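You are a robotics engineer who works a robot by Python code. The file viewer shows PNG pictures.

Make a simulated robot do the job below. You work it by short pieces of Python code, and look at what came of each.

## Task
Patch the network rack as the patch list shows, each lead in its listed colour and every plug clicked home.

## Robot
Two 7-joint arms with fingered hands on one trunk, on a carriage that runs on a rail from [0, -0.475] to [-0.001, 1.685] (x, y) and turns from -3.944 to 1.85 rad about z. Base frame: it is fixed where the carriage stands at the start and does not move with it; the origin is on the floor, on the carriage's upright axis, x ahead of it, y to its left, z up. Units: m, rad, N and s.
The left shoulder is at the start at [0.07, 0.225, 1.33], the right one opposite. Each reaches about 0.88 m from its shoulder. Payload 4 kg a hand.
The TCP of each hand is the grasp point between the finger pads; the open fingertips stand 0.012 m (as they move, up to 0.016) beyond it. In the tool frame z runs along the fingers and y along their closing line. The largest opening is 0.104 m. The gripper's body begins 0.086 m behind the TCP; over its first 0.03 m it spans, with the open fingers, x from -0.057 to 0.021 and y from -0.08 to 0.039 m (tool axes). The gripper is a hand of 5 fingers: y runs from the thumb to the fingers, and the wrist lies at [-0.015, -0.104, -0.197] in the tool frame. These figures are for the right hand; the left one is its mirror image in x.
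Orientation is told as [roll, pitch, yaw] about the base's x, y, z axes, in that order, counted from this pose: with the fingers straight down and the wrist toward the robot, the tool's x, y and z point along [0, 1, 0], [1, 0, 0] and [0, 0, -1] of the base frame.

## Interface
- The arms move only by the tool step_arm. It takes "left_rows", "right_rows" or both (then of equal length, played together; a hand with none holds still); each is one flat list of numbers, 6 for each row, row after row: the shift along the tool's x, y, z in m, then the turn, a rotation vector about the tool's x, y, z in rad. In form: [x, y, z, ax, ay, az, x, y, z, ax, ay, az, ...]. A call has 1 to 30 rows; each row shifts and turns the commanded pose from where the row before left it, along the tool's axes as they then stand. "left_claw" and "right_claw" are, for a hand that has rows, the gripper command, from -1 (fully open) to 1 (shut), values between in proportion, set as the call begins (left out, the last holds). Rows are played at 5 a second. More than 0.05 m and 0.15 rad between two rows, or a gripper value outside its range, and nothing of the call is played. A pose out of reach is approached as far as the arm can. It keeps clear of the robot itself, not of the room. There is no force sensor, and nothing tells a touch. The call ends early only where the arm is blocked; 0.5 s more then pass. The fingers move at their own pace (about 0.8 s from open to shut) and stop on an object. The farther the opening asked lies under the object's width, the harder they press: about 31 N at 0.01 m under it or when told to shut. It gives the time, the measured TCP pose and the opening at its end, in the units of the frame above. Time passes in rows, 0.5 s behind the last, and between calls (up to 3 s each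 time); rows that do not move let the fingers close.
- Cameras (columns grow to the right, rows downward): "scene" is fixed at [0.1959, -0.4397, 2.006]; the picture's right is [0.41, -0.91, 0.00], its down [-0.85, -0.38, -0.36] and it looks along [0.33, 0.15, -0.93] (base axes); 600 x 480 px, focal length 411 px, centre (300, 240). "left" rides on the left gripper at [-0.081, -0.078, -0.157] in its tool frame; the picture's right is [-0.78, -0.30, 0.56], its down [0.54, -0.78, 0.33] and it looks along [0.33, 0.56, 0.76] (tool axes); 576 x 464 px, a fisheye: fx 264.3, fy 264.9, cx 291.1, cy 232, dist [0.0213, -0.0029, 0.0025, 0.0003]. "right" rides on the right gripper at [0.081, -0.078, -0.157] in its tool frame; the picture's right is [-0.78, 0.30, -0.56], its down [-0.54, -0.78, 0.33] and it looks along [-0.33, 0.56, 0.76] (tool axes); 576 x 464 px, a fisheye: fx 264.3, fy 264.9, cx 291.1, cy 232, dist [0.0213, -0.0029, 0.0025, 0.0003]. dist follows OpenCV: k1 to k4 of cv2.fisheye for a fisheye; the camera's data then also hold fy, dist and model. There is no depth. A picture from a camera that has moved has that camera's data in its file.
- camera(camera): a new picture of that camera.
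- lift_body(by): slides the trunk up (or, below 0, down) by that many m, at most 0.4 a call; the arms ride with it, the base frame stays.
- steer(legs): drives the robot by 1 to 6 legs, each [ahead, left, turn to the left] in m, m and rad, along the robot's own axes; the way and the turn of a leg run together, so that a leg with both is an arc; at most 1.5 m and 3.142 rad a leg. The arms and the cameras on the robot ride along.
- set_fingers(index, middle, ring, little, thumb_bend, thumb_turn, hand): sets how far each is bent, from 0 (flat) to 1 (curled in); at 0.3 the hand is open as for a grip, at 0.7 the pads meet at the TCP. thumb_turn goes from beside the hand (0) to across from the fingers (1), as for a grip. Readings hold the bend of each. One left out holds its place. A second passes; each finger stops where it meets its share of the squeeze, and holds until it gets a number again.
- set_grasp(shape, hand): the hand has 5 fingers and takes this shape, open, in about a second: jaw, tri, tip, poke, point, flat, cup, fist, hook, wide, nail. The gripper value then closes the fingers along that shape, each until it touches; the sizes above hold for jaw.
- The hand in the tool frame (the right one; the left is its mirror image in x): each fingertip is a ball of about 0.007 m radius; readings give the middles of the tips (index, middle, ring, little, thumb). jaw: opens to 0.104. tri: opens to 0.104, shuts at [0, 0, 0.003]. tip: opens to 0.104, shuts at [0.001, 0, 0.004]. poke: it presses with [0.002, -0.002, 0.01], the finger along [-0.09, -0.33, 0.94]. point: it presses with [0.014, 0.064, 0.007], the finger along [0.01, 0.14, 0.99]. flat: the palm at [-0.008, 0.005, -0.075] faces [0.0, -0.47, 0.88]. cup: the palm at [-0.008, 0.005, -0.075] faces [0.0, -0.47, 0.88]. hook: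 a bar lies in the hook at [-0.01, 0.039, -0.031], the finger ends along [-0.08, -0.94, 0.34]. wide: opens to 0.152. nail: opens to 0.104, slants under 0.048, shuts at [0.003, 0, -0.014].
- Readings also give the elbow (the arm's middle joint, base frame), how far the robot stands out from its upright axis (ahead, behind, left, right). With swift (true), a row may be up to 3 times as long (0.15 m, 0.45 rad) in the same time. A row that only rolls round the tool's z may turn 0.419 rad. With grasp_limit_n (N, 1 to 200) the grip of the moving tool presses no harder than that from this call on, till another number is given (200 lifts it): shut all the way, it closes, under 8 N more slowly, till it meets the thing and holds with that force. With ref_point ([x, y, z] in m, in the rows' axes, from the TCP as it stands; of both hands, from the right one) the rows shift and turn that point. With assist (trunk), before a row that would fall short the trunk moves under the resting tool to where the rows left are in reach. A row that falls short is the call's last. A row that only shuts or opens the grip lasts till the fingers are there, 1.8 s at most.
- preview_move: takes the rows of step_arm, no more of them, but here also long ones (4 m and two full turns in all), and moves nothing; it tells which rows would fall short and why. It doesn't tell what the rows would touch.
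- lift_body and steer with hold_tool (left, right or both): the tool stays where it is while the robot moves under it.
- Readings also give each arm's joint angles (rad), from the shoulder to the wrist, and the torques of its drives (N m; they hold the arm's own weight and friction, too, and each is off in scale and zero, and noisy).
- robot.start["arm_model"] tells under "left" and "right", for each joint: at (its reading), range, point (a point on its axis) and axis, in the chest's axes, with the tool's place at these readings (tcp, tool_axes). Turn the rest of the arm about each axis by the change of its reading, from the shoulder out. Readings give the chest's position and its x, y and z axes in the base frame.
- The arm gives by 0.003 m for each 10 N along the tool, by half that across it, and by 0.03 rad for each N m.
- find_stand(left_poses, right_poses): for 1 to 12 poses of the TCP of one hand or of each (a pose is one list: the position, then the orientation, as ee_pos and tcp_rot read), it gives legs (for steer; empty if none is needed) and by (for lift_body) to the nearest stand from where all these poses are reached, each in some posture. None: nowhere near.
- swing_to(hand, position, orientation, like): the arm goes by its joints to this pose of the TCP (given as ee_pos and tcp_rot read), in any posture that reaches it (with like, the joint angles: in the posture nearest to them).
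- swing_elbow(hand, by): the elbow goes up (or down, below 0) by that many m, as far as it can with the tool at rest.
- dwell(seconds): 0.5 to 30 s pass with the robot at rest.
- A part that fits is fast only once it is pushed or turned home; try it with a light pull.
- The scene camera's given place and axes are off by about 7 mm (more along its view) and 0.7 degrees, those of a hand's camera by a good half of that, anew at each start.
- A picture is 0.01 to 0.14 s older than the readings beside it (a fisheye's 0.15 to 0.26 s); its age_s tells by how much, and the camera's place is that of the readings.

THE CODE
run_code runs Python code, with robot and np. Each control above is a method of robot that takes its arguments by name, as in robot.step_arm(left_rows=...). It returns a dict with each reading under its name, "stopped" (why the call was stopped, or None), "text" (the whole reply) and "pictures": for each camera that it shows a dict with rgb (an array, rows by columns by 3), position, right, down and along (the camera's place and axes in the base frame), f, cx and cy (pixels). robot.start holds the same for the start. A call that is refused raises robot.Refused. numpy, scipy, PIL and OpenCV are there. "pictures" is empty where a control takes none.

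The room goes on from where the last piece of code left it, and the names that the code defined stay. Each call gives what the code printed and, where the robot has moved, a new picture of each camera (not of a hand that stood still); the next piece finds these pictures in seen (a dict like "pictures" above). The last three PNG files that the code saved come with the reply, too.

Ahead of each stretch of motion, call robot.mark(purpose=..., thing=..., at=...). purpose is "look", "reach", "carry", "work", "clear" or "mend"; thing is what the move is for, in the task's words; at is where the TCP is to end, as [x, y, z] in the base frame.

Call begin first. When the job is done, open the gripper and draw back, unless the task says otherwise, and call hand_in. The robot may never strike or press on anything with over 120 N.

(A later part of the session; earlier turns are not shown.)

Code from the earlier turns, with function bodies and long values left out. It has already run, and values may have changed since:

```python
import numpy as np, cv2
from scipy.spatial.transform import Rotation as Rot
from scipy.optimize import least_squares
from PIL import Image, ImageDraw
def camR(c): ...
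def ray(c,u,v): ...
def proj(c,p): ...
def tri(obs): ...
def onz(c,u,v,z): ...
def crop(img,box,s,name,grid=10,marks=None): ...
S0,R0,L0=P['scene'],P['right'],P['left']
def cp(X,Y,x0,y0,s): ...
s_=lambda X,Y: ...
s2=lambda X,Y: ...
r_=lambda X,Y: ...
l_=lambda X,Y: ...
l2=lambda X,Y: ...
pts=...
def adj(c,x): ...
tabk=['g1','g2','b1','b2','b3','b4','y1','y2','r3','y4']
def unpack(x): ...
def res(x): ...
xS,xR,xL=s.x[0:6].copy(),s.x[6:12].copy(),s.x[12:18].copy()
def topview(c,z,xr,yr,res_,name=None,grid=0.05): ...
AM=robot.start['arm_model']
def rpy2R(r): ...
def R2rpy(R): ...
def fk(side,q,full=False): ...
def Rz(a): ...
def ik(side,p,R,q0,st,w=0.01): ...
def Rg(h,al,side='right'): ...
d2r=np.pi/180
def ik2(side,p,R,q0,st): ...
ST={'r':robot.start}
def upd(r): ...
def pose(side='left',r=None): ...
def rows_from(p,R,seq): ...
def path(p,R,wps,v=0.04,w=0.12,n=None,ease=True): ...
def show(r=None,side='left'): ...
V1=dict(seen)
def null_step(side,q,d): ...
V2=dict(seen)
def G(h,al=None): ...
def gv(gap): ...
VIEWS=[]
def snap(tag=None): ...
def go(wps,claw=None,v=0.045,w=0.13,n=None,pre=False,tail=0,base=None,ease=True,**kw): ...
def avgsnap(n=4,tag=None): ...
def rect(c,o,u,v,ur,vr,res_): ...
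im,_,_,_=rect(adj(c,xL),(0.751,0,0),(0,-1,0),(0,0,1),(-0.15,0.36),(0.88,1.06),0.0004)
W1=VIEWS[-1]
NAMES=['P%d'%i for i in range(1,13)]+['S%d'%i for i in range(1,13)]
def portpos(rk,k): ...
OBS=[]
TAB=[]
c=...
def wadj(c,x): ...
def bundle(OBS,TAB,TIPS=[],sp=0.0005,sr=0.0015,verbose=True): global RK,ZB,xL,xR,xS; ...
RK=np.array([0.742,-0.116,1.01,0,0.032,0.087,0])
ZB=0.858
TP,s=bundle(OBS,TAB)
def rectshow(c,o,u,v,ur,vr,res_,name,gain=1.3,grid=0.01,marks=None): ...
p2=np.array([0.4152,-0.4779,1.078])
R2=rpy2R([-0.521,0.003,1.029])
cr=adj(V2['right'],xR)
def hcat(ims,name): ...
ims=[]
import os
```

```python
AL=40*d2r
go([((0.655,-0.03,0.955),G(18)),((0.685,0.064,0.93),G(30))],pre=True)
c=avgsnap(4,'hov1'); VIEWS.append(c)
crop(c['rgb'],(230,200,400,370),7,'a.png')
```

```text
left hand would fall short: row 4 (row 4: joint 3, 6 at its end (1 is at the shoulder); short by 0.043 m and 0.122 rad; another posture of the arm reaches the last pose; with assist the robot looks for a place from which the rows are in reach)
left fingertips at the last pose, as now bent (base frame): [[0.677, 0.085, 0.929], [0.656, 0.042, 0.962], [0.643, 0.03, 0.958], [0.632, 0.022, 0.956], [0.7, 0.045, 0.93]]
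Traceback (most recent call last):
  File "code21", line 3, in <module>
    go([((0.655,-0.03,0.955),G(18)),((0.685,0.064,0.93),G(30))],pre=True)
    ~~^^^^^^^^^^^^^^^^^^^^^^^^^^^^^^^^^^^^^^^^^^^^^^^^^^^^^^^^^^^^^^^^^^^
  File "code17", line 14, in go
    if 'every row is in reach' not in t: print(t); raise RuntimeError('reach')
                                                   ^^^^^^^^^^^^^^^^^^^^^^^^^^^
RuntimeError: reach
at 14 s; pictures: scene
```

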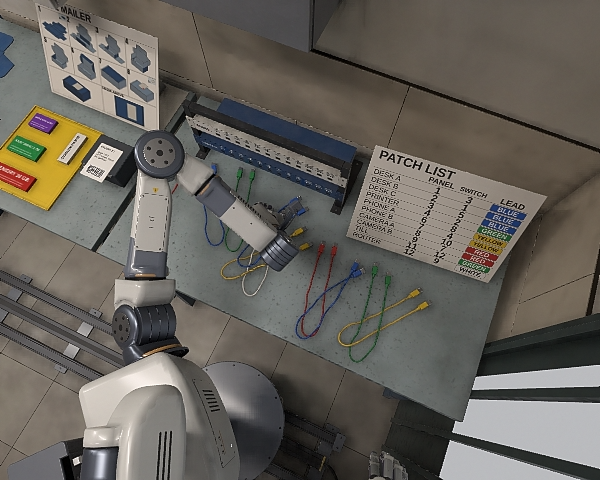

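```python
def stand():
    r=ST['r']; return (r['chest position'][1],r['robot x, y, heading'][2],r['chest position'][2])
rgL=np.array(AM['left']['range'])
def marg(q): return min((q-rgL[:,0]).min(),(rgL[:,1]-q).min())
def ikel(p,R,ez,q0,st=None):
    st=st or stand(); c=np.array([0,st[0],st[2]]); Rb=Rz(st[1]); pc=Rb.T@(np.array(p)-c); Rc=Rb.T@R
    def f(q):
        T,A,pp=fk('left',q,True)
        return np.r_[(T-pc)*10,Rot.from_matrix(A@Rc.T).as_rotvec()*2,3*(pp[3][2]+st[2]-ez)]
    s=least_squares(f,q0,max_nfev=60); return s.x,np.linalg.norm(s.fun)
qn=np.array(ST['r']['left_joint angles'])
for p,h in [(pose()[0],-8),((0.655,-0.03,0.955),18),((0.699,0.072,0.87),30),((0.725,0.05,0.93),0),((0.725,0.05,1.014),0),((0.725,-0.12,0.93),0),((0.725,-0.12,1.014),0),((0.725,-0.29,0.93),0),((0.725,-0.29,1.014),0),((0.7,-0.2,0.87),-30),((0.584,-0.29,0.87),-42),((0.67,0.2,0.87),0)]:
    print(np.round(p,2),h)
    for ez in (1.25,1.17,1.09,1.02):
        q,e=ikel(p,G(h),ez,np.array([1.3,1.0,-1.6,2.0,-2.5,1.5,-0.2])); print('    ',ez,q.round(2),round(e,3),round(marg(q),2))
```

```text
[ 0.61 -0.19  0.97] -8
     1.25 [ 2.2   1.03 -2.48  2.28 -2.04  1.89  0.39] 0.0 0.09
     1.17 [ 1.73  1.19 -1.91  2.28 -2.21  2.12  0.23] 0.0 -0.12
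     1.09 [ 1.06  1.18 -1.16  2.28 -2.45  2.31  0.01] 0.0 -0.31
     1.02 [ 0.66  1.04 -0.68  2.28 -2.75  2.44 -0.28] 0.0 -0.43
[ 0.66 -0.03  0.96] 18
     1.25 [ 5.83  1.92 -6.22  2.09 -2.01  1.83  0.36] 0.0 -3.66
     1.17 [ 2.27  1.48 -2.5   2.09 -2.21  2.06  0.21] 0.0 -0.06
     1.09 [-2.96  1.76  2.89  2.09 -2.47  2.25 -0.01] 0.0 -1.81
     1.02 [ 0.08  1.16 -0.01  2.09 -2.78  2.37 -0.29] 0.0 -0.36
[0.7  0.07 0.87] 30
     1.25 [-0.67  2.   -0.14  1.75 -1.93  1.44  0.42] 0.0 0.48
     1.17 [ 2.43  1.47 -2.94  1.75 -2.2   1.75  0.26] 0.0 -0.38
     1.09 [ 2.92  1.75 -3.2   1.75 -2.48  1.95  0.05] 0.0 -0.63
     1.02 [ 2.95  1.98 -3.02  1.75 -2.78  2.07 -0.18] 0.0 -0.45
[0.72 0.05 0.93] 0
     1.25 [ 0.2   1.89 -0.74  1.98 -2.36  1.37 -0.01] 0.0 0.5
     1.17 [ 1.23  1.76 -1.54  1.98 -2.51  1.56 -0.24] 0.0 0.35
     1.09 [ 2.24  1.87 -2.35  1.98 -2.69  1.7  -0.46] 0.0 0.18
     1.02 [ 2.63  2.04 -2.54  1.98 -2.87  1.79 -0.69] 0.0 -0.01
[0.72 0.05 1.01] 0
     1.25 [ 0.57  1.93 -0.82  2.01 -2.27  1.53 -0.26] 0.0 0.48
     1.17 [ 1.36  1.81 -1.4   2.01 -2.43  1.71 -0.45] 0.0 0.29
     1.09 [ 2.33  1.86 -2.16  2.01 -2.63  1.86 -0.67] 0.0 0.14
     1.02 [ 2.81  2.02 -2.44  2.01 -2.86  1.96 -0.91] 0.0 0.0
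[ 0.72 -0.12  0.93] 0
     1.25 [ 2.28  1.07 -2.76  1.91 -2.12  1.6   0.21] 0.0 -0.19
     1.17 [ 1.8   1.29 -2.1   1.91 -2.34  1.83  0.03] 0.0 0.18
     1.09 [ 0.87  1.28 -1.01  1.91 -2.59  2.   -0.19] 0.0 0.01
     1.02 [ 0.46  1.11 -0.45  1.91 -2.86  2.1  -0.44] 0.0 -0.09
[ 0.72 -0.12  1.01] 0
     1.25 [ 2.44  1.18 -2.63  1.95 -2.11  1.8  -0.  ] 0.0 -0.06
     1.17 [ 1.78  1.34 -1.81  1.95 -2.33  2.01 -0.18] 0.0 -0.01
     1.09 [ 0.87  1.26 -0.74  1.95 -2.62  2.18 -0.41] 0.0 -0.17
     1.02 [ 0.58  1.05 -0.3   1.95 -2.95  2.26 -0.7 ] 0.0 -0.26
[ 0.72 -0.29  0.93] 0
     1.25 [ 1.97  0.63 -2.46  1.59 -1.84  1.64  0.28] 0.0 0.11
     1.17 [ 1.66  0.8  -1.95  1.59 -2.15  1.92  0.15] 0.0 0.09
     1.09 [ 1.29  0.83 -1.41  1.59 -2.49  2.12 -0.06] 0.0 -0.11
     1.02 [ 0.99  0.74 -0.96  1.59 -2.87  2.22 -0.32] 0.0 -0.22
[ 0.72 -0.29  1.01] 0
     1.25 [ 1.99  0.75 -2.19  1.62 -1.93  1.89  0.11] 0.0 0.12
     1.17 [ 1.64  0.85 -1.67  1.62 -2.25  2.13 -0.04] 0.0 -0.12
     1.09 [ 1.28  0.81 -1.14  1.62 -2.64  2.3  -0.29] 0.0 -0.29
     1.02 [ 1.01  0.66 -0.71  1.62 -3.12  2.37 -0.64] 0.0 -0.36
[ 0.7  -0.2   0.87] -30
     1.25 [ 2.17  0.97 -2.87  2.05 -2.48  1.3   0.25] 0.0 -0.31
     1.17 [ 1.81  1.24 -2.33  2.05 -2.62  1.49 -0.04] 0.0 0.23
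     1.09 [ 0.86  1.31 -1.24  2.05 -2.77  1.62 -0.29] 0.0 0.09
     1.02 [ 0.31  1.16 -0.55  2.05 -2.92  1.69 -0.53] 0.0 -0.06
[ 0.58 -0.29  0.87] -42
     1.25 [ 2.02  0.73 -2.7   2.3  -2.48  1.51  0.45] 0.0 -0.13
     1.17 [ 1.72  0.99 -2.3   2.3  -2.63  1.7   0.16] 0.0 0.22
     1.09 [ 1.19  1.11 -1.69  2.3  -2.79  1.83 -0.11] 0.0 0.07
     1.02 [ 0.68  1.07 -1.1   2.3  -2.96  1.89 -0.37] 0.0 -0.1
[0.67 0.2  0.87] 0
     1.25 [ 0.75  2.02 -1.6   1.92 -2.65  1.01  0.06] 0.0 0.21
     1.17 [ 1.42  2.09 -1.96  1.92 -2.71  1.16 -0.27] 0.0 0.16
     1.09 [ 1.86  2.22 -2.12  1.92 -2.79  1.27 -0.56] 0.0 0.07
     1.02 [ 2.16  2.34 -2.17  1.92 -2.89  1.35 -0.8 ] 0.0 -0.03
at 14 s; pictures: none, as the robot has not moved
```

```python
TS=[((0.699,0.072,0.87),30),((0.67,0.2,0.87),0),((0.73,-0.045,0.87),12),((0.725,0.05,0.93),0),((0.725,0.05,1.014),0),((0.725,-0.12,1.014),0),((0.725,-0.29,0.93),0),((0.725,-0.29,1.014),0),((0.7,-0.2,0.87),-30),((0.584,-0.29,0.87),-42),((0.575,-0.46,0.87),-42),((0.59,-0.55,0.87),8),((0.56,-0.66,0.87),-38)]
for st in [(-0.38,-0.3,1.15),(-0.43,-0.25,1.15),(-0.43,-0.1,1.15),(-0.43,-0.25,1.08),(-0.45,-0.35,1.15)]:
    print(st)
    for p,h in TS:
        o=[];q0_=np.array([1.5,0.8,-1.9,1.5,-2.4,1.5,-0.2]); best=(-9,None)
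        for de in (0.08,0.04,0,-0.04,-0.08):
            q,e=ikel(p,G(h),st[2]+de,q0_,st); m=marg(q) if e<0.01 else -9; o.append('%5.2f'%m)
            if m>best[0]: best=(m,q.round(1))
        print('   ',p,h,' '.join(o),best[1])
```

```text
(-0.38, -0.3, 1.15)
    (0.699, 0.072, 0.87) 30 -0.26  0.08  0.44  0.33  0.24 [ 1.6  1.1 -2.1  1.4 -2.3  1.6 -0. ]
    (0.67, 0.2, 0.87) 0  0.36  0.33  0.28 -0.28 -0.33 [-0.5  1.9 -0.3  1.5 -2.5  0.7 -0.1]
    (0.73, -0.045, 0.87) 12 -0.12  0.18  0.48  0.34  0.20 [ 1.6  1.  -2.1  1.5 -2.4  1.5 -0.1]
    (0.725, 0.05, 0.93) 0 -0.21  0.12  0.34  0.25  0.15 [ 1.6  1.4 -1.9  1.6 -2.5  1.3 -0.5]
    (0.725, 0.05, 1.014) 0 -0.10  0.32  0.38  0.28  0.16 [ 1.6  1.4 -1.5  1.7 -2.5  1.5 -0.7]
    (0.725, -0.12, 1.014) 0  0.39  0.29  0.20  0.12  0.06 [ 2.   1.  -2.2  1.7 -2.2  1.6 -0.3]
    (0.725, -0.29, 0.93) 0  0.28  0.31  0.20  0.11  0.04 [ 1.7  0.5 -2.1  1.5 -2.2  1.7 -0. ]
    (0.725, -0.29, 1.014) 0  0.22  0.11  0.01 -0.07 -0.12 [ 1.9  0.6 -2.   1.6 -2.1  1.8 -0.1]
    (0.7, -0.2, 0.87) -30 -0.05  0.20  0.19  0.13  0.07 [ 1.8  1.  -2.4  1.9 -2.6  1.2 -0.2]
    (0.584, -0.29, 0.87) -42 -0.01  0.11  0.07  0.02 -0.03 [ 1.8  0.9 -2.4  2.2 -2.8  1.4 -0. ]
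    (0.575, -0.46, 0.87) -42  0.22  0.37  0.33  0.23  0.13 [ 1.7  0.3 -2.2  2.  -2.4  1.5  0.1]
    (0.59, -0.55, 0.87) 8 -9.00 -0.04  0.11  0.03 -0.09 [ 1.6 -0.3 -2.2  0.9 -1.7  1.8  0.3]
    (0.56, -0.66, 0.87) -38 -0.05  0.10  0.18  0.24  0.25 [ 1.3 -0.1 -1.7  1.3 -2.6  1.8 -0.2]
(-0.43, -0.25, 1.15)
    (0.699, 0.072, 0.87) 30 -0.32  0.05  0.46  0.39  0.21 [ 1.6  1.1 -2.1  1.3 -2.3  1.5 -0.1]
    (0.67, 0.2, 0.87) 0 -0.74  0.41  0.07 -0.90 -2.10 [-0.7  1.8  0.1  1.4 -2.5  0.7 -0.4]
    (0.73, -0.045, 0.87) 12 -0.16  0.16  0.47  0.33  0.18 [ 1.6  1.  -2.1  1.5 -2.4  1.4 -0.1]
    (0.725, 0.05, 0.93) 0 -0.21  0.14  0.36  0.26  0.16 [ 1.6  1.3 -1.9  1.5 -2.5  1.2 -0.6]
    (0.725, 0.05, 1.014) 0 -0.07  0.35  0.40  0.29  0.16 [ 1.6  1.4 -1.5  1.6 -2.5  1.4 -0.8]
    (0.725, -0.12, 1.014) 0  0.36  0.38  0.29  0.22  0.11 [ 1.8  1.1 -1.9  1.7 -2.4  1.6 -0.4]
    (0.725, -0.29, 0.93) 0  0.28  0.35  0.25  0.16  0.09 [ 1.7  0.6 -2.1  1.6 -2.2  1.7 -0. ]
    (0.725, -0.29, 1.014) 0  0.27  0.16  0.07 -0.01 -0.07 [ 1.9  0.6 -2.   1.6 -2.1  1.7 -0.2]
    (0.7, -0.2, 0.87) -30 -0.08  0.18  0.17  0.12  0.07 [ 1.9  1.  -2.4  1.9 -2.7  1.1 -0.2]
    (0.584, -0.29, 0.87) -42 -0.07  0.04  0.02 -0.01 -0.05 [ 1.8  1.  -2.4  2.2 -2.8  1.3 -0.1]
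    (0.575, -0.46, 0.87) -42  0.19  0.34  0.26  0.18  0.09 [ 1.7  0.4 -2.2  2.  -2.5  1.5  0.1]
    (0.59, -0.55, 0.87) 8 -0.18  0.12  0.14  0.00 -0.12 [ 1.6 -0.2 -2.1  1.1 -1.8  1.9  0.4]
    (0.56, -0.66, 0.87) -38  0.08  0.20  0.27  0.31  0.23 [ 1.5 -0.1 -1.9  1.4 -2.4  1.7 -0.1]
(-0.43, -0.1, 1.15)
    (0.699, 0.072, 0.87) 30 -0.39  0.07  0.45  0.43  0.22 [ 1.6  0.8 -2.1  1.2 -2.2  1.4 -0.1]
    (0.67, 0.2, 0.87) 0 -0.49 -0.09  0.40  0.31  0.22 [ 1.7  1.3 -2.1  1.3 -2.5  0.8 -0.6]
    (0.73, -0.045, 0.87) 12 -0.15  0.18  0.49  0.36  0.19 [ 1.6  0.8 -2.1  1.3 -2.3  1.4 -0.2]
    (0.725, 0.05, 0.93) 0  0.01  0.34  0.39  0.28  0.16 [ 1.6  1.1 -1.9  1.4 -2.5  1.2 -0.6]
    (0.725, 0.05, 1.014) 0  0.26  0.51  0.40  0.27  0.13 [ 1.8  1.1 -1.9  1.5 -2.3  1.3 -0.7]
    (0.725, -0.12, 1.014) 0  0.48  0.41  0.32  0.24  0.08 [ 1.9  0.8 -2.1  1.6 -2.2  1.5 -0.4]
    (0.725, -0.29, 0.93) 0  0.28  0.42  0.31  0.22  0.15 [ 1.7  0.4 -2.1  1.4 -2.2  1.6 -0.1]
    (0.725, -0.29, 1.014) 0  0.34  0.22  0.13  0.05 -0.00 [ 1.8  0.4 -2.   1.4 -2.1  1.7 -0.2]
    (0.7, -0.2, 0.87) -30  0.02  0.26  0.22  0.16  0.10 [ 1.8  0.8 -2.3  1.7 -2.6  1.  -0.2]
    (0.584, -0.29, 0.87) -42  0.06  0.10  0.07  0.04 -0.01 [ 1.8  0.8 -2.3  2.1 -2.8  1.2 -0.1]
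    (0.575, -0.46, 0.87) -42  0.24  0.37  0.29  0.20  0.10 [ 1.7  0.2 -2.2  1.9 -2.5  1.4  0. ]
    (0.59, -0.55, 0.87) 8 -9.00 -0.18 -0.02  0.05 -0.03 [ 1.5 -0.4 -1.9  0.9 -2.1  1.9  0.2]
    (0.56, -0.66, 0.87) -38 -0.14 -0.00  0.08  0.14  0.17 [ 1.3 -0.2 -1.7  1.3 -2.6  1.7 -0.3]
(-0.43, -0.25, 1.08)
    (0.699, 0.072, 0.87) 30 -0.05  0.30  0.36  0.28  0.13 [ 1.6  1.2 -1.8  1.4 -2.4  1.6 -0.3]
    (0.67, 0.2, 0.87) 0  0.57  0.50  0.43 -0.28 -0.31 [-0.3  1.9 -0.3  1.4 -2.3  0.7 -0.6]
    (0.73, -0.045, 0.87) 12  0.08  0.39  0.41  0.29  0.14 [ 1.6  1.1 -1.8  1.5 -2.4  1.6 -0.3]
    (0.725, 0.05, 0.93) 0 -0.10  0.31  0.39  0.29  0.17 [ 1.6  1.4 -1.6  1.6 -2.5  1.4 -0.8]
    (0.725, 0.05, 1.014) 0  0.11  0.52  0.40  0.26  0.10 [ 2.1  1.3 -2.   1.5 -2.3  1.4 -0.9]
    (0.725, -0.12, 1.014) 0  0.34  0.24  0.16  0.08  0.02 [ 2.   1.  -2.   1.7 -2.2  1.7 -0.5]
    (0.725, -0.29, 0.93) 0  0.30  0.19  0.10  0.02 -0.04 [ 1.9  0.6 -2.1  1.6 -2.1  1.7 -0.1]
    (0.725, -0.29, 1.014) 0  0.12  0.02 -0.07 -0.14 -0.18 [ 1.9  0.6 -1.8  1.6 -2.2  1.9 -0.3]
    (0.7, -0.2, 0.87) -30  0.10  0.33  0.28  0.23  0.17 [ 1.9  1.1 -2.2  1.9 -2.5  1.2 -0.5]
    (0.584, -0.29, 0.87) -42  0.12  0.19  0.19  0.16  0.12 [ 1.6  1.2 -1.9  2.3 -2.7  1.4 -0.5]
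    (0.575, -0.46, 0.87) -42  0.40  0.38  0.30  0.23  0.15 [ 1.9  0.5 -2.1  2.1 -2.4  1.5 -0. ]
    (0.59, -0.55, 0.87) 8  0.18  0.05 -0.09 -0.21 -0.30 [ 1.9 -0.2 -2.2  1.2 -1.5  1.8  0.3]
    (0.56, -0.66, 0.87) -38  0.25  0.31  0.23  0.15  0.08 [ 1.7 -0.1 -1.9  1.5 -2.2  1.7 -0.1]
(-0.45, -0.35, 1.15)
    (0.699, 0.072, 0.87) 30 -0.43 -0.07  0.43  0.36  0.20 [ 1.7  1.3 -2.1  1.4 -2.3  1.4 -0.1]
    (0.67, 0.2, 0.87) 0  0.40  0.41  0.37  0.12 -0.02 [ 0.1  1.7 -0.8  1.3 -2.5  0.6 -0.5]
    (0.73, -0.045, 0.87) 12 -0.26  0.06  0.42  0.30  0.16 [ 1.6  1.2 -2.1  1.5 -2.4  1.4 -0.2]
    (0.725, 0.05, 0.93) 0  0.51 -3.55  0.35  0.27  0.17 [-0.5  1.9 -0.   1.6 -2.3  1.  -0.4]
    (0.725, 0.05, 1.014) 0  0.59  0.50  0.41 -4.94 -0.50 [-0.2  1.8 -0.1  1.6 -2.3  1.1 -0.6]
    (0.725, -0.12, 1.014) 0  0.12  0.41  0.32  0.24  0.14 [ 2.   1.3 -2.1  1.8 -2.4  1.6 -0.5]
    (0.725, -0.29, 0.93) 0  0.23  0.34  0.23  0.15  0.08 [ 1.8  0.8 -2.1  1.7 -2.3  1.7 -0. ]
    (0.725, -0.29, 1.014) 0  0.26  0.15  0.06 -0.02 -0.08 [ 1.9  0.8 -2.1  1.7 -2.2  1.7 -0.1]
    (0.7, -0.2, 0.87) -30 -0.27  0.00  0.13  0.10  0.06 [ 1.7  1.3 -2.1  1.9 -2.7  1.1 -0.4]
    (0.584, -0.29, 0.87) -42 -0.28 -0.06 -0.05 -0.07 -0.09 [ 1.7  1.3 -2.2  2.3 -2.9  1.3 -0.3]
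    (0.575, -0.46, 0.87) -42  0.13  0.29  0.21  0.14  0.05 [ 1.8  0.6 -2.3  2.2 -2.6  1.5  0.1]
    (0.59, -0.55, 0.87) 8  0.08  0.24  0.08 -0.05 -0.17 [ 1.7 -0.  -2.2  1.3 -1.7  1.8  0.5]
    (0.56, -0.66, 0.87) -38  0.24  0.39  0.34  0.24  0.16 [ 1.7 -0.  -2.2  1.6 -2.2  1.6  0.2]
at 14 s; pictures: none, as the robot has not moved
```

```python
qr=np.array(ST['r']['right_joint angles'])
def Wd(p,st): return (Rz(st[1])@p+[0,st[0],st[2]]).round(2)
NEW=(-0.43,-0.17,1.15)
for qe in [(-0.65,0.28,-0.1,1.9,0.6,-1.0,0.3),(-0.55,0.28,-0.1,1.5,1.0,-0.9,0.3),(-0.35,0.28,-0.1,1.0,1.2,-0.7,0.3)]:
    qe=np.array(qe); print(qe)
    for t in (0,.2,.4,.6,.8,1):
        T,A,pp=fk('right',qr+(qe-qr)*t,True); st=stand()
        print('  ',t,'el',Wd(pp[3],st),'wr',Wd(pp[5],st),'tcp',Wd(T,st),'cam',Wd(T+A@[0.081,-0.078,-0.157],st))
    print('   chest',T.round(2),'new stand: el',Wd(pp[3],NEW),'wr',Wd(pp[5],NEW),'tcp',Wd(T,NEW),'fingers',Wd(T+A@[0,.07,0],NEW),'cam',Wd(T+A@[0.081,-0.078,-0.157],NEW))
```

```text
[-0.65  0.28 -0.1   1.9   0.6  -1.    0.3 ]
   0 el [-0.25 -0.74  1.16] wr [ 0.01 -0.65  1.33] tcp [ 0.11 -0.62  1.13] cam [ 0.02 -0.55  1.29]
   0.2 el [-0.19 -0.76  1.09] wr [ 0.08 -0.69  1.25] tcp [ 0.18 -0.64  1.06] cam [ 0.1  -0.58  1.22]
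   0.4 el [-0.17 -0.73  0.99] wr [ 0.12 -0.71  1.13] tcp [ 0.24 -0.63  0.96] cam [ 0.15 -0.6   1.13]
   0.6 el [-0.19 -0.65  0.9 ] wr [ 0.11 -0.69  0.99] tcp [ 0.24 -0.61  0.83] cam [ 0.16 -0.6   1.01]
   0.8 el [-0.24 -0.53  0.86] wr [ 0.06 -0.64  0.86] tcp [ 0.18 -0.56  0.68] cam [ 0.14 -0.56  0.87]
   1 el [-0.29 -0.39  0.88] wr [-0.04 -0.54  0.75] tcp [ 0.04 -0.46  0.56] cam [ 0.05 -0.48  0.75]
   chest [ 0.19 -0.15 -0.6 ] new stand: el [-0.16 -0.72  0.88] wr [ 0.13 -0.72  0.75] tcp [ 0.16 -0.61  0.55] fingers [ 0.22 -0.62  0.52] cam [ 0.18 -0.62  0.75]
[-0.55  0.28 -0.1   1.5   1.   -0.9   0.3 ]
   0 el [-0.25 -0.74  1.16] wr [ 0.01 -0.65  1.33] tcp [ 0.11 -0.62  1.13] cam [ 0.02 -0.55  1.29]
   0.2 el [-0.19 -0.76  1.09] wr [ 0.08 -0.71  1.26] tcp [ 0.19 -0.64  1.08] cam [ 0.1  -0.61  1.24]
   0.4 el [-0.17 -0.73  1.  ] wr [ 0.13 -0.76  1.13] tcp [ 0.25 -0.66  0.97] cam [ 0.16 -0.66  1.14]
   0.6 el [-0.18 -0.66  0.91] wr [ 0.12 -0.76  0.96] tcp [ 0.26 -0.65  0.82] cam [ 0.18 -0.68  0.99]
   0.8 el [-0.22 -0.54  0.85] wr [ 0.05 -0.69  0.78] tcp [ 0.19 -0.59  0.64] cam [ 0.14 -0.64  0.82]
   1 el [-0.27 -0.41  0.86] wr [-0.08 -0.55  0.66] tcp [ 0.03 -0.44  0.49] cam [ 0.03 -0.53  0.67]
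   chest [ 0.16 -0.15 -0.66] new stand: el [-0.14 -0.73  0.86] wr [ 0.11 -0.75  0.65] tcp [ 0.14 -0.6   0.49] fingers [ 0.18 -0.62  0.44] cam [ 0.18 -0.67  0.66]
[-0.35  0.28 -0.1   1.    1.2  -0.7   0.3 ]
   0 el [-0.25 -0.74  1.16] wr [ 0.01 -0.65  1.33] tcp [ 0.11 -0.62  1.13] cam [ 0.02 -0.55  1.29]
   0.2 el [-0.19 -0.76  1.1 ] wr [ 0.08 -0.74  1.27] tcp [ 0.21 -0.67  1.1 ] cam [ 0.11 -0.64  1.27]
   0.4 el [-0.16 -0.74  1.01] wr [ 0.13 -0.82  1.14] tcp [ 0.28 -0.72  1.  ] cam [ 0.18 -0.73  1.17]
   0.6 el [-0.16 -0.68  0.92] wr [ 0.12 -0.84  0.94] tcp [ 0.29 -0.75  0.82] cam [ 0.2  -0.78  0.99]
   0.8 el [-0.18 -0.57  0.85] wr [ 0.04 -0.76  0.73] tcp [ 0.2  -0.69  0.58] cam [ 0.14 -0.75  0.76]
   1 el [-0.23 -0.45  0.84] wr [-0.11 -0.58  0.57] tcp [-0.  -0.5  0.4] cam [-0.01 -0.6   0.57]
   chest [ 0.18 -0.21 -0.76] new stand: el [-0.08 -0.74  0.84] wr [ 0.09 -0.8   0.57] tcp [ 0.15 -0.67  0.39] fingers [ 0.18 -0.7   0.34] cam [ 0.19 -0.75  0.56]
at 14 s; pictures: none, as the robot has not moved
```

```python
for qe in [(-0.85,0.28,-0.1,2.25,0.6,-1.3,0.3),(-0.9,0.25,0.1,2.2,0.3,-1.2,0.3),(-0.95,0.25,0.0,2.25,0.0,-1.0,0.3)]:
    qe=np.array(qe); print(qe)
    for t in (.2,.4,.5,.6,.7,.8,1):
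        T,A,pp=fk('right',qr+(qe-qr)*t,True); st=stand()
        print('  ',t,'el',Wd(pp[3],st),'wr',Wd(pp[5],st),'tcp',Wd(T,st),'fing',Wd(T+A@[0,.074,0],st),'cam',Wd(T+A@[0.081,-0.078,-0.157],st))
    print('   chest',T.round(2),'new stand: el',Wd(pp[3],NEW),'wr',Wd(pp[5],NEW),'tcp',Wd(T,NEW),'fingers',Wd(T+A@[0,.07,0],NEW),'cam',Wd(T+A@[0.081,-0.078,-0.157],NEW))
```

```text
[-0.85  0.28 -0.1   2.25  0.6  -1.3   0.3 ]
   0.2 el [-0.2  -0.76  1.08] wr [ 0.07 -0.67  1.24] tcp [ 0.16 -0.62  1.04] fing [ 0.24 -0.61  1.03] cam [ 0.09 -0.57  1.21]
   0.4 el [-0.18 -0.72  0.98] wr [ 0.1  -0.66  1.12] tcp [ 0.19 -0.58  0.93] fing [ 0.26 -0.57  0.93] cam [ 0.12 -0.56  1.11]
   0.5 el [-0.19 -0.68  0.93] wr [ 0.1  -0.65  1.06] tcp [ 0.19 -0.56  0.88] fing [ 0.26 -0.55  0.87] cam [ 0.12 -0.55  1.06]
   0.6 el [-0.21 -0.63  0.89] wr [ 0.09 -0.63  1.  ] tcp [ 0.18 -0.53  0.83] fing [ 0.25 -0.53  0.82] cam [ 0.12 -0.53  1.01]
   0.7 el [-0.24 -0.56  0.87] wr [ 0.07 -0.61  0.95] tcp [ 0.15 -0.5   0.78] fing [ 0.23 -0.51  0.76] cam [ 0.11 -0.51  0.96]
   0.8 el [-0.27 -0.49  0.87] wr [ 0.03 -0.58  0.9 ] tcp [ 0.12 -0.46  0.73] fing [ 0.19 -0.48  0.7 ] cam [ 0.09 -0.49  0.92]
   1 el [-0.33 -0.36  0.92] wr [-0.06 -0.5   0.84] tcp [-0.   -0.38  0.66] fing [ 0.05 -0.41  0.61] cam [ 0.02 -0.42  0.84]
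   chest [ 0.1  -0.12 -0.5 ] new stand: el [-0.21 -0.71  0.92] wr [ 0.09 -0.69  0.84] tcp [ 0.08 -0.57  0.65] fingers [ 0.13 -0.56  0.61] cam [ 0.12 -0.59  0.84]
[-0.9   0.25  0.1   2.2   0.3  -1.2   0.3 ]
   0.2 el [-0.19 -0.76  1.08] wr [ 0.07 -0.67  1.24] tcp [ 0.18 -0.63  1.05] fing [ 0.25 -0.63  1.05] cam [ 0.09 -0.57  1.21]
   0.4 el [-0.18 -0.72  0.98] wr [ 0.1  -0.68  1.13] tcp [ 0.21 -0.62  0.95] fing [ 0.29 -0.62  0.95] cam [ 0.13 -0.58  1.11]
   0.5 el [-0.19 -0.68  0.93] wr [ 0.09 -0.67  1.07] tcp [ 0.21 -0.61  0.89] fing [ 0.29 -0.62  0.89] cam [ 0.13 -0.57  1.06]
   0.6 el [-0.21 -0.62  0.89] wr [ 0.08 -0.66  1.01] tcp [ 0.2  -0.61  0.83] fing [ 0.27 -0.62  0.83] cam [ 0.13 -0.57  1.  ]
   0.7 el [-0.25 -0.55  0.87] wr [ 0.05 -0.64  0.95] tcp [ 0.16 -0.59  0.76] fing [ 0.23 -0.62  0.75] cam [ 0.12 -0.55  0.95]
   0.8 el [-0.28 -0.48  0.87] wr [ 0.01 -0.61  0.9 ] tcp [ 0.11 -0.57  0.7 ] fing [ 0.17 -0.61  0.68] cam [ 0.09 -0.54  0.89]
   1 el [-0.34 -0.34  0.93] wr [-0.1  -0.53  0.83] tcp [-0.08 -0.5   0.61] fing [-0.04 -0.55  0.57] cam [-0.02 -0.47  0.79]
   chest [ 0.12 -0.26 -0.54] new stand: el [-0.23 -0.71  0.93] wr [ 0.08 -0.74  0.83] tcp [ 0.07 -0.7   0.61] fingers [ 0.13 -0.73  0.57] cam [ 0.12 -0.65  0.79]
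[-0.95  0.25  0.    2.25  0.   -1.    0.3 ]
   0.2 el [-0.2  -0.76  1.08] wr [ 0.07 -0.67  1.23] tcp [ 0.18 -0.64  1.04] fing [ 0.26 -0.63  1.05] cam [ 0.09 -0.57  1.2 ]
   0.4 el [-0.18 -0.72  0.97] wr [ 0.1  -0.67  1.12] tcp [ 0.23 -0.63  0.94] fing [ 0.3  -0.63  0.95] cam [ 0.13 -0.57  1.1 ]
   0.5 el [-0.2  -0.67  0.93] wr [ 0.1  -0.66  1.06] tcp [ 0.23 -0.62  0.88] fing [ 0.3  -0.63  0.89] cam [ 0.14 -0.56  1.04]
   0.6 el [-0.22 -0.61  0.89] wr [ 0.08 -0.64  1.  ] tcp [ 0.21 -0.61  0.82] fing [ 0.28 -0.63  0.83] cam [ 0.13 -0.55  0.98]
   0.7 el [-0.25 -0.55  0.87] wr [ 0.05 -0.61  0.94] tcp [ 0.18 -0.6   0.76] fing [ 0.25 -0.63  0.76] cam [ 0.12 -0.53  0.93]
   0.8 el [-0.29 -0.47  0.87] wr [ 0.02 -0.58  0.9 ] tcp [ 0.12 -0.58  0.7 ] fing [ 0.18 -0.62  0.69] cam [ 0.09 -0.51  0.87]
   1 el [-0.34 -0.33  0.95] wr [-0.09 -0.5   0.84] tcp [-0.06 -0.52  0.62] fing [-0.02 -0.57  0.59] cam [-0.01 -0.44  0.79]
   chest [ 0.15 -0.26 -0.54] new stand: el [-0.24 -0.7   0.94] wr [ 0.07 -0.71  0.83] tcp [ 0.1  -0.71  0.61] fingers [ 0.16 -0.73  0.59] cam [ 0.1  -0.62  0.78]
at 14 s; pictures: none, as the robot has not moved
```

```python
qe=np.array((-0.78,0.3,-0.05,2.22,0.6,-1.25,0.3)); T,A,pp=fk('right',qe,True); st=stand()
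Pw=Rz(st[1])@T+[0,st[0],st[2]]; Rw=Rz(st[1])@A
robot.mark(purpose='clear',thing='idle right hand, away from the wall',at=[float(a) for a in Pw])
r=upd(robot.swing_to(hand='right',position=[float(a) for a in Pw],orientation=[float(a) for a in R2rpy(Rw)],like=[float(a) for a in qe]))
print(r['right_joint angles'],r['right_elbow'],r['right_ee_pos'],r['stands out'])
if not r['stopped'] and np.abs(np.array(r['right_joint angles'])-qe).max()<0.3:
    robot.mark(purpose='reach',thing='blue lead',at=[0.699,0.072,0.87])
    dy=0.2; a=0.17
    r=upd(robot.steer(legs=[[0,0,0.72-a],[dy*np.sin(a),-dy*np.cos(a),0]])); print(r['text'])
```

```text
[-0.784, 0.326, -0.061, 2.224, 0.604, -1.23, 0.325] [-0.3285, -0.3799, 0.9121] [0.0145, -0.434, 0.6452] [0.463, 1.496, 1.686, 0.439]
clock: 22.5
left_ee_pos: [0.498, -0.0691, 0.9682]
left_tcp_rot: [-0.643, 0.0, 1.993]
left_finger_gap: 0.0292
left_shape: tip
left_bend: [0.57, 0.93, 0.95, 0.96, 0.59, 1.0]
left_fingertips: [[0.0, 0.0228, 0.0042], [0.0085, -0.0026, -0.0465], [0.0258, -0.0073, -0.0547], [0.036, -0.0096, -0.0622], [0.0002, -0.0223, 0.0029]]
left_joint angles: [2.246, 1.016, -2.499, 2.26, -1.97, 1.859, 0.344]
left_joint torques: [10.97, -5.77, 4.61, -0.58, -0.33, 0.93, -0.05]
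left_elbow: [0.3085, 0.0456, 1.2608]
right_ee_pos: [0.1225, -0.5896, 0.6449]
right_tcp_rot: [0.531, 0.563, -0.036]
right_finger_gap: 0.1038
right_shape: jaw
right_bend: [0.3, 0.3, 0.3, 0.3, 0.3, 0.97]
right_fingertips: [[0.0065, 0.058, 0.003], [-0.0107, 0.0586, 0.004], [-0.028, 0.0592, -0.0001], [-0.0424, 0.0566, -0.0185], [0.0, -0.0595, 0.0025]]
right_joint angles: [-0.785, 0.328, -0.059, 2.224, 0.606, -1.229, 0.323]
right_joint torques: [-3.91, 2.35, 0.86, 6.7, 0.55, 0.32, -0.08]
right_elbow: [-0.1932, -0.7238, 0.9115]
trunk travel left (down, up): [-0.648, 0.292]
robot x, y, heading: [0.0013, -0.4199, -0.161]
stands out: [0.462, 0.496, 2.313, 0.399]
chest position: [-0.0002, -0.4193, 1.1537]
chest axes: [[0.9873, -0.1592, 0.0001], [0.1592, 0.9873, 0.001], [-0.0003, -0.001, 1.0]]
at 23 s; pictures: scene, right, left
```

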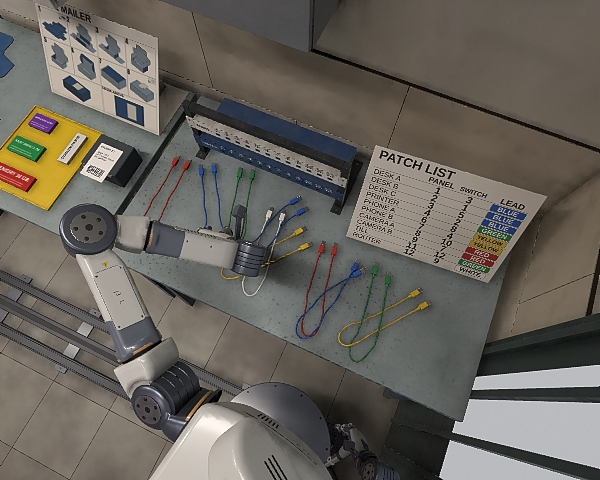

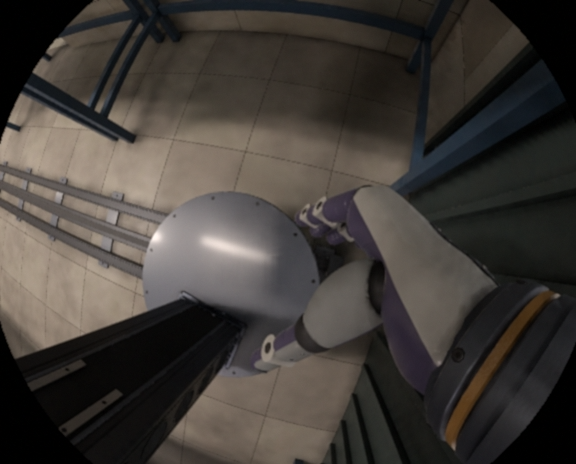

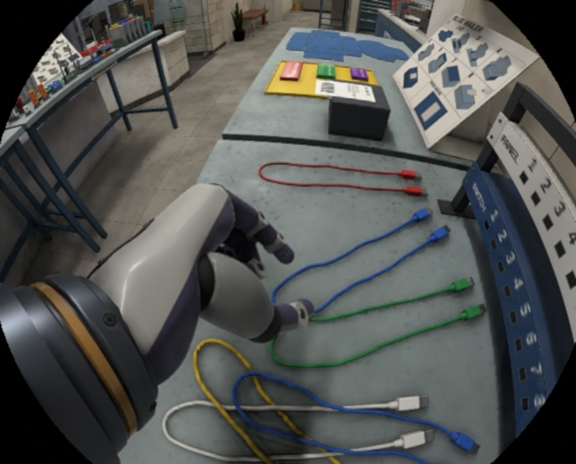

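```python
c=avgsnap(4,'way2'); VIEWS.append(c)
go([((0.675,0.058,0.935),G(30))],pre=True)
print(ST['r']['left_elbow'])
c=avgsnap(4,'hov1'); VIEWS.append(c)
crop(c['rgb'],(230,200,400,370),7,'a.png')
```

```text
rows 6 err mm [-1.5 -0.9  1. ] mrad [-0.  2. -0.] gap 0.0292 q [ 1.85  1.   -2.22  1.47 -2.2   1.6  -0.11] t 24.2
[0.3393, 0.0339, 1.1923]
at 24 s; pictures: scene, left, a.png
```

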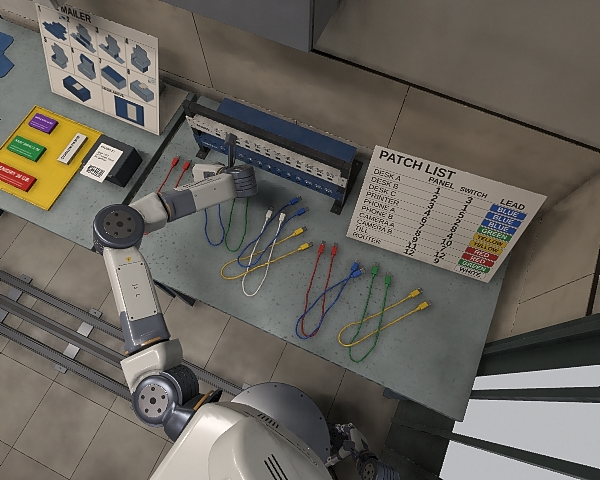

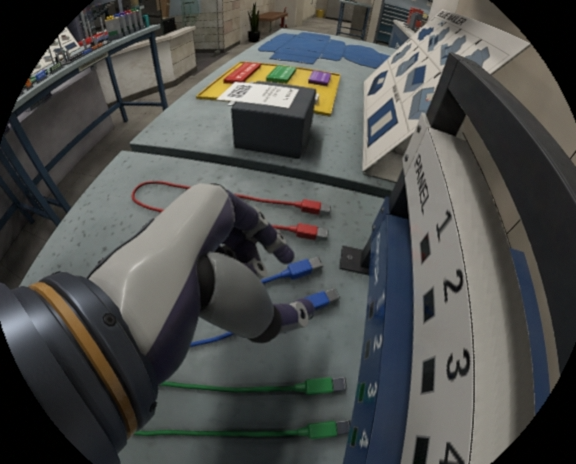

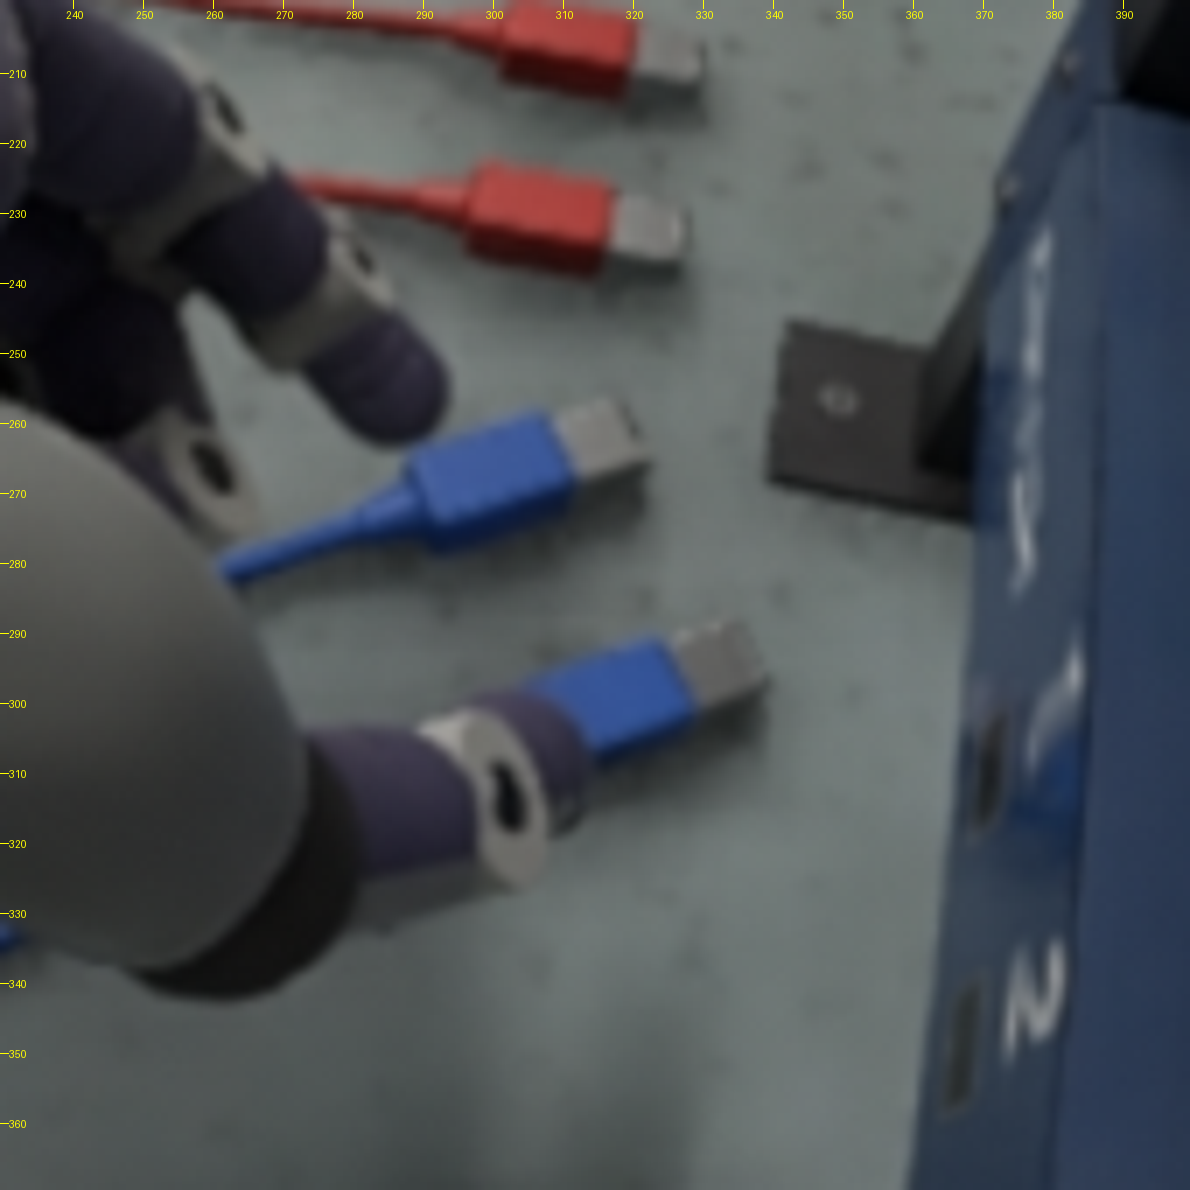

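```python
from scipy.ndimage import gaussian_filter, map_coordinates
from scipy.special import erf
def rackaxes(rk=None):
    yaw=(RK if rk is None else rk)[3]; return np.array([np.sin(yaw),-np.cos(yaw),0]),np.array([np.cos(yaw),np.sin(yaw),0]),np.array([0,0,1.])
def fitport(cc,k,pw=0.0068,ph=0.0048,free=False):
    u,n,up=rackaxes(); p=portpos(RK,k); uv=proj(cc,p)
    if not(8<uv[0]<568 and 8<uv[1]<456) or np.hypot(uv[0]-291,uv[1]-232)>290: return None
    J=np.array([(proj(cc,p+u*1e-3)-uv)/1e-3,(proj(cc,p+up*1e-3)-uv)/1e-3]).T
    Ji=np.linalg.inv(J); su,sv=np.linalg.norm(Ji,axis=1)
    if max(su,sv)>0.0042: return None
    g=np.asarray(cc['rgb'],float); g=g.mean(2) if k[0]=='P' else g[...,2]-0.5*g[...,0]
    yy,xx=np.mgrid[int(uv[1])-25:int(uv[1])+26,int(uv[0])-25:int(uv[0])+26]; ok=(yy>=0)&(yy<464)&(xx>=0)&(xx<576); yy,xx=yy[ok],xx[ok]
    o=np.array(cc['position']); D=rays(cc,xx,yy); t=((p-o)@n)/(D@n); Q=o+D*t[:,None]-p; U=Q@u; V=Q@up
    x=np.array([0,0,pw,ph,0.9])
    for it in range(2):
        m=(np.abs(U-x[0])<0.0135)&(V-x[1]<0.0095)&(V-x[1]>-0.0105)&(t>0)
        if m.sum()<20: return None
        I=g[yy[m],xx[m]]; Um,Vm=U[m],V[m]
        def f(z):
            a,b,w,h,sg=z if free else (z[0],z[1],pw,ph,z[4])
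            A=.25*(erf((Um-a+w)/(sg*su*1.414))-erf((Um-a-w)/(sg*su*1.414)))*(erf((Vm-b+h)/(sg*sv*1.414))-erf((Vm-b-h)/(sg*sv*1.414)))
            M=np.c_[np.ones_like(A),A]; co=np.linalg.lstsq(M,I,rcond=None)[0]; f.co=co
            return np.r_[M@co-I,(sg-0.9)*10]
        s=least_squares(f,x,x_scale=[1e-3]*4+[1]); x=s.x
    rms=np.sqrt(np.mean(s.fun**2)); co=f.co
    if co[1]>=0 or rms/abs(co[1])>0.2 or np.hypot(x[0],x[1])>0.006: return None
    return proj(cc,p+u*x[0]+up*x[1]),x,rms/abs(co[1])
def rays(c,u,v):
    u=np.asarray(u,float);v=np.asarray(v,float)
    if c.get('model')=='fisheye':
        x=(u-c['cx'])/c['f']; y=(v-c['cy'])/c['fy']; rd=np.maximum(np.hypot(x,y),1e-9); th=rd.copy(); k=c['dist']
        for i in range(5):
            t2=th*th; th-=(th*(1+k[0]*t2+k[1]*t2**2+k[2]*t2**3+k[3]*t2**4)-rd)/(1+3*k[0]*t2+5*k[1]*t2**2+7*k[2]*t2**3+9*k[3]*t2**4)
        d=np.stack([np.sin(th)*x/rd,np.sin(th)*y/rd,np.cos(th)],-1)
    else:
        d=np.stack([(u-c['cx'])/c['f'],(v-c['cy'])/c['f'],np.ones_like(u)],-1); d/=np.linalg.norm(d,axis=-1,keepdims=True)
    return d@camR(c)
def autoobs(c,ty='L',pr=False,skip=()):
    cc=adj(c,{'L':xL,'R':xR}[ty]); out=[]
    for k in NAMES:
        if k in skip: continue
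        z=fitport(cc,k)
        if z is None: continue
        out.append((ty,c,k,z[0][0],z[0][1],0.2 if k[0]=='P' else 0.3))
        if pr: print(k,(z[1][:2]*1000).round(1),round(z[1][4],2),round(z[2],2),end='; ')
    if pr: print()
    return out
for k in ['P9','P10','P11','P12','S9','S10','S11','S12']:
    z=fitport(adj(W1,xL),k,free=True); print(k,(z[1][:4]*1000).round(2),z[1][4].round(2),round(z[2],3))
AO=[]
for ty,c in [('L',L0),('L',V1['left']),('L',V2['left']),('R',R0)]+[('L',c) for c in VIEWS]:
    AO+=autoobs(c,ty,True)
```

```text
P9 [-0.6  -0.4   6.7   4.66] 0.84 0.019
P10 [-0.43 -0.26  6.7   4.63] 0.87 0.019
P11 [-0.36 -0.18  6.74  4.68] 0.87 0.03
P12 [-0.19 -0.05  6.71  4.64] 0.88 0.022
S9 [-0.53 -0.63  6.59  4.11] 1.41 0.048
S10 [-0.37 -0.54  6.74  4.21] 1.6 0.043
S11 [-0.29 -0.28  6.6   4.13] 1.29 0.033
S12 [-0.15 -0.1   6.62  4.13] 1.23 0.027
P1 [1.9 0.7] 0.72 0.04; P2 [1.5 0.7] 0.78 0.04; P3 [1.3 0.4] 0.76 0.03; P4 [1.2 0.3] 0.77 0.03; P5 [0.9 0.2] 0.75 0.03; P6 [0.6 0. ] 0.77 0.03; P7 [ 0.3 -0.2] 0.76 0.03; P8 [ 0.3 -0.3] 0.74 0.03; P9 [ 0.2 -0.5] 0.74 0.03; P10 [ 0.2 -0.7] 0.74 0.03; P11 [ 0.2 -0.9] 0.71 0.04; P12 [ 0.3 -0.9] 0.72 0.04; S1 [1.5 1.1] 1.05 0.05; S2 [0.9 0.5] 1.12 0.05; S3 [1.2 0. ] 1.14 0.06; S4 [1. 0.] 1.12 0.04; S5 [0.8 0. ] 1.08 0.05; S6 [ 0.8 -0.1] 1.13 0.05; S7 [ 0.6 -0.8] 1.09 0.04; S8 [ 0.2 -0.6] 1.27 0.04; S9 [ 0.6 -0.3] 1.24 0.04; S10 [ 1.5 -0.7] 1.17 0.05; S11 [ 0.1 -1.2] 1.06 0.04; S12 [ 0.3 -1.1] 1.15 0.04; 
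P1 [ 0.  -2.5] 0.67 0.04; P2 [ 0.2 -2.5] 0.7 0.03; P3 [ 0.1 -2.3] 0.67 0.04; P4 [ 0.2 -2.4] 0.7 0.03; P5 [ 0.1 -2.3] 0.68 0.03; P6 [ 0.1 -2.2] 0.69 0.03; P7 [ 0.1 -2.1] 0.67 0.04; P8 [ 0.2 -2.1] 0.69 0.04; 
P4 [ 2.7 -0.3] 0.75 0.03; P5 [ 2.3 -0.3] 0.76 0.04; P6 [ 2.1 -0.2] 0.76 0.03; P7 [ 1.6 -0.5] 0.78 0.03; P8 [ 1.5 -0.4] 0.77 0.04; P9 [ 1.1 -0.5] 0.82 0.04; P10 [ 0.9 -0.5] 0.82 0.04; P11 [ 0.5 -0.7] 0.86 0.03; P12 [ 0.5 -0.7] 0.79 0.04; S5 [ 2.3 -0.7] 0.86 0.07; S6 [ 2.2 -0.3] 0.84 0.07; S7 [ 1.8 -0.4] 0.91 0.06; S8 [ 1.6 -0.7] 0.98 0.05; S9 [ 1.3 -0.6] 0.99 0.05; S10 [ 0.5 -0.1] 1.13 0.06; S11 [ 0.1 -0.3] 1.11 0.06; S12 [ 0.9 -0.7] 1.17 0.05; 
P1 [ 0.4 -1.1] 0.75 0.03; P2 [ 0.1 -1. ] 0.76 0.03; P3 [-0.  -0.9] 0.76 0.03; P4 [ 0.3 -1. ] 0.79 0.03; P5 [ 0.  -0.9] 0.75 0.03; P6 [ 0.  -0.7] 0.8 0.03; P7 [-0.1 -0.7] 0.8 0.03; P8 [-0.2 -0.6] 0.8 0.03; P9 [-0.  -0.5] 0.79 0.03; P10 [-0.  -0.4] 0.81 0.03; P11 [-0.3 -0.4] 0.82 0.03; P12 [-0.2 -0.4] 0.79 0.04; S1 [ 1.  -1.8] 0.93 0.08; S2 [ 0.6 -0.9] 1.13 0.04; S3 [ 0.7 -1.3] 0.97 0.07; S4 [ 0. -1.] 1.1 0.05; S5 [-0.2 -1.4] 1.11 0.05; S6 [ 0.1 -0.8] 1.11 0.05; S7 [ 0.3 -1.5] 1.14 0.05; S8 [ 0.2 -0.8] 1.11 0.05; S9 [ 0.2 -1. ] 1.03 0.04; S10 [-0.6 -0.9] 1.32 0.05; S11 [ 0.7 -0.7] 1.3 0.05; S12 [-0.4 -0.6] 1.15 0.05; 
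P1 [-2.2 -1.4] 0.79 0.05; P2 [-2.2 -1.3] 0.82 0.05; P3 [-1.9 -1.1] 0.77 0.04; P4 [-1.7 -1. ] 0.8 0.03; P5 [-1.4 -0.9] 0.84 0.03; P6 [-1.2 -0.8] 0.83 0.02; P7 [-1.  -0.6] 0.83 0.02; P8 [-0.8 -0.5] 0.83 0.03; P9 [-0.6 -0.4] 0.85 0.03; P10 [-0.4 -0.3] 0.88 0.03; P11 [-0.4 -0.2] 0.87 0.03; P12 [-0.2 -0.1] 0.89 0.03; S1 [-1.9 -0.8] 1.0 0.07; S2 [-1.5 -1.6] 0.9 0.11; S3 [-0.1 -1.7] 0.99 0.09; S4 [-1.1 -1.3] 1.09 0.05; S5 [-0.7 -1.2] 1.11 0.06; S6 [-0.5 -1. ] 1.12 0.05; S7 [-0.6 -0.8] 1.18 0.05; S8 [-0.4 -0.8] 1.17 0.05; S9 [-0.5 -0.7] 1.31 0.06; S10 [-0.4 -0.6] 1.48 0.05; S11 [-0.3 -0.3] 1.23 0.05; S12 [-0.2 -0.1] 1.2 0.05; 
P1 [3.1 1. ] 0.75 0.04; P2 [2.8 0.9] 0.77 0.03; P3 [2.6 0.7] 0.8 0.02; P4 [2.4 0.5] 0.82 0.02; S1 [3.  0.8] 1.06 0.07; S2 [2.7 0.9] 1.15 0.06; S3 [2.4 0.5] 1.13 0.05; S4 [2.2 0.3] 1.17 0.05; S5 [2.1 0. ] 1.19 0.05; S6 [ 2.  -0.2] 1.19 0.05; S7 [ 2.  -0.4] 1.23 0.05; S8 [ 1.6 -0.7] 1.26 0.07; 
P1 [5.  2.3] 0.87 0.06; P2 [3.5 2. ] -0.98 0.06; P3 [2.1 1.7] 1.05 0.07; P4 [1.2 1.4] -1.09 0.07; S3 [2.1 4.8] 1.09 0.08; S4 [0.9 4.4] 1.13 0.08;
at 24 s; pictures: none, as the robot has not moved
```

```python
SOBS=[o for o in OBS if o[0]=='S']
for it in range(2):
    AO=[]
    for ty,c in [('L',L0),('L',V1['left']),('L',V2['left']),('R',R0)]+[('L',c) for c in VIEWS]: AO+=autoobs(c,ty)
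    TP,s=bundle(AO+SOBS,TAB,verbose=it==1)
print({k:v.round(4) for k,v in TP.items()})
for c in VIEWS: autoobs(c,'L',True)
for c in VIEWS[-1:]:
    cc=adj(c,xL); p,R=c['pose']; print(proj(cc,p+c['tips']@R.T).round(1))
    rectshow(cc,(0,0,ZB+0.005),(0,-1,0),(1,0,0),(-0.13,0.07),(0.65,0.76),0.00017,'a.png')
    rectshow(adj(W1,xL),(0,0,ZB+0.005),(0,-1,0),(1,0,0),(0.12,0.32),(0.55,0.73),0.00017,'b.png')
```

```text
cost 47.6 393
xL [ 3.1  1.5 -0.7 -0.9 -2.4  3.4] [0.8 1.  1.9 1.  1.4 1.8]
RK [ 7.4050e-01 -1.2110e-01  1.0124e+00  3.1000e-03  3.1100e-02  8.5200e-02
  1.0000e-04] [1.  0.9 2.1 2.1 0.1 0.2 0.2] ZB 0.867 2.3
[[-0.2  0.1  0.2 -0.6 -0.4  1.9]
 [ 0.4 -0.3  0.3 -0.4 -2.4 -2.6]
 [-0.2 -0.   0.1  0.3 -0.4  0.8]
 [-0.  -0.   0.   0.4  0.1 -0.5]
 [ 0.5 -0.  -0.7  1.7  1.9 -5.6]
 [ 0.3  0.4 -0.6 -1.3 -0.1  1.4]
 [-1.2 -0.1  0.6  0.3  0.3  1.4]]
{'b1': array([0.6776, 0.1056]), 'b2': array([0.7004, 0.0727]), 'b3': array([ 0.7054, -0.2016]), 'b4': array([ 0.6823, -0.2345]), 'g1': array([ 0.7208, -0.0065]), 'g2': array([ 0.7313, -0.0444]), 'r3': array([ 0.6001, -0.3373]), 'y1': array([ 0.6207, -0.2556]), 'y2': array([ 0.5849, -0.2907]), 'y4': array([ 0.5628, -0.6613])}
P1 [-4.3 -1.2] 0.8 0.05; P2 [-4.  -1.1] 0.83 0.05; P3 [-3.3 -0.8] 0.77 0.03; P4 [-2.9 -0.6] 0.8 0.03; P5 [-2.4 -0.4] 0.84 0.02; P6 [-1.9 -0.2] 0.83 0.02; P7 [-1.6  0.1] 0.82 0.02; P8 [-1.3  0.2] 0.83 0.03; P9 [-1.   0.5] 0.84 0.03; P10 [-0.8  0.7] 0.87 0.03; P11 [-0.7  0.9] 0.86 0.03; P12 [-0.6  1.1] -0.88 0.03; S1 [-4.4 -0.9] 0.99 0.07; S2 [-3.6 -1.5] 0.9 0.11; S3 [-1.8 -1.4] 0.99 0.08; S4 [-2.5 -0.9] 1.08 0.05; S5 [-1.9 -0.7] 1.11 0.06; S6 [-1.5 -0.3] 1.11 0.05; S7 [-1.3  0. ] 1.17 0.04; S8 [-1.   0.2] 1.17 0.05; S9 [-1.   0.4] 1.31 0.06; S10 [-0.8  0.7] 1.47 0.05; S11 [-0.7  1.1] 1.23 0.05; S12 [-0.5  1.4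] 1.19 0.05; 
P1 [0.5 0.9] 0.75 0.03; P2 [0.5 0.9] 0.77 0.02; P3 [0.6 0.8] 0.8 0.02; P4 [0.6 0.7] 0.82 0.02; S1 [0.4 0.6] 1.06 0.07; S2 [0.4 0.8] 1.13 0.06; S3 [0.3 0.5] 1.13 0.05; S4 [0.4 0.4] 1.17 0.04; S5 [0.4 0.3] 1.18 0.05; S6 [0.5 0.3] 1.19 0.05; S7 [0.7 0.2] 1.22 0.05; S8 [0.4 0. ] 1.26 0.07; 
P1 [2.  1.7] 0.85 0.05; P2 [1.2 1.6] -0.93 0.05; P3 [0.3 1.5] 1.01 0.06; P4 [-0.2  1.4] -1.07 0.06; S1 [2.2 3.4] 1.41 0.08; S2 [1.3 3.5] 1.09 0.09; S3 [0.3 3.5] 1.08 0.07; S4 [-0.4  3.3] 1.12 0.07; 
[[281.4 253.1]
 [233.8 271.1]
 [206.8 287.5]
 [187.9 295.4]
 [297.9 305.1]]
at 24 s; pictures: a.png, b.png
```

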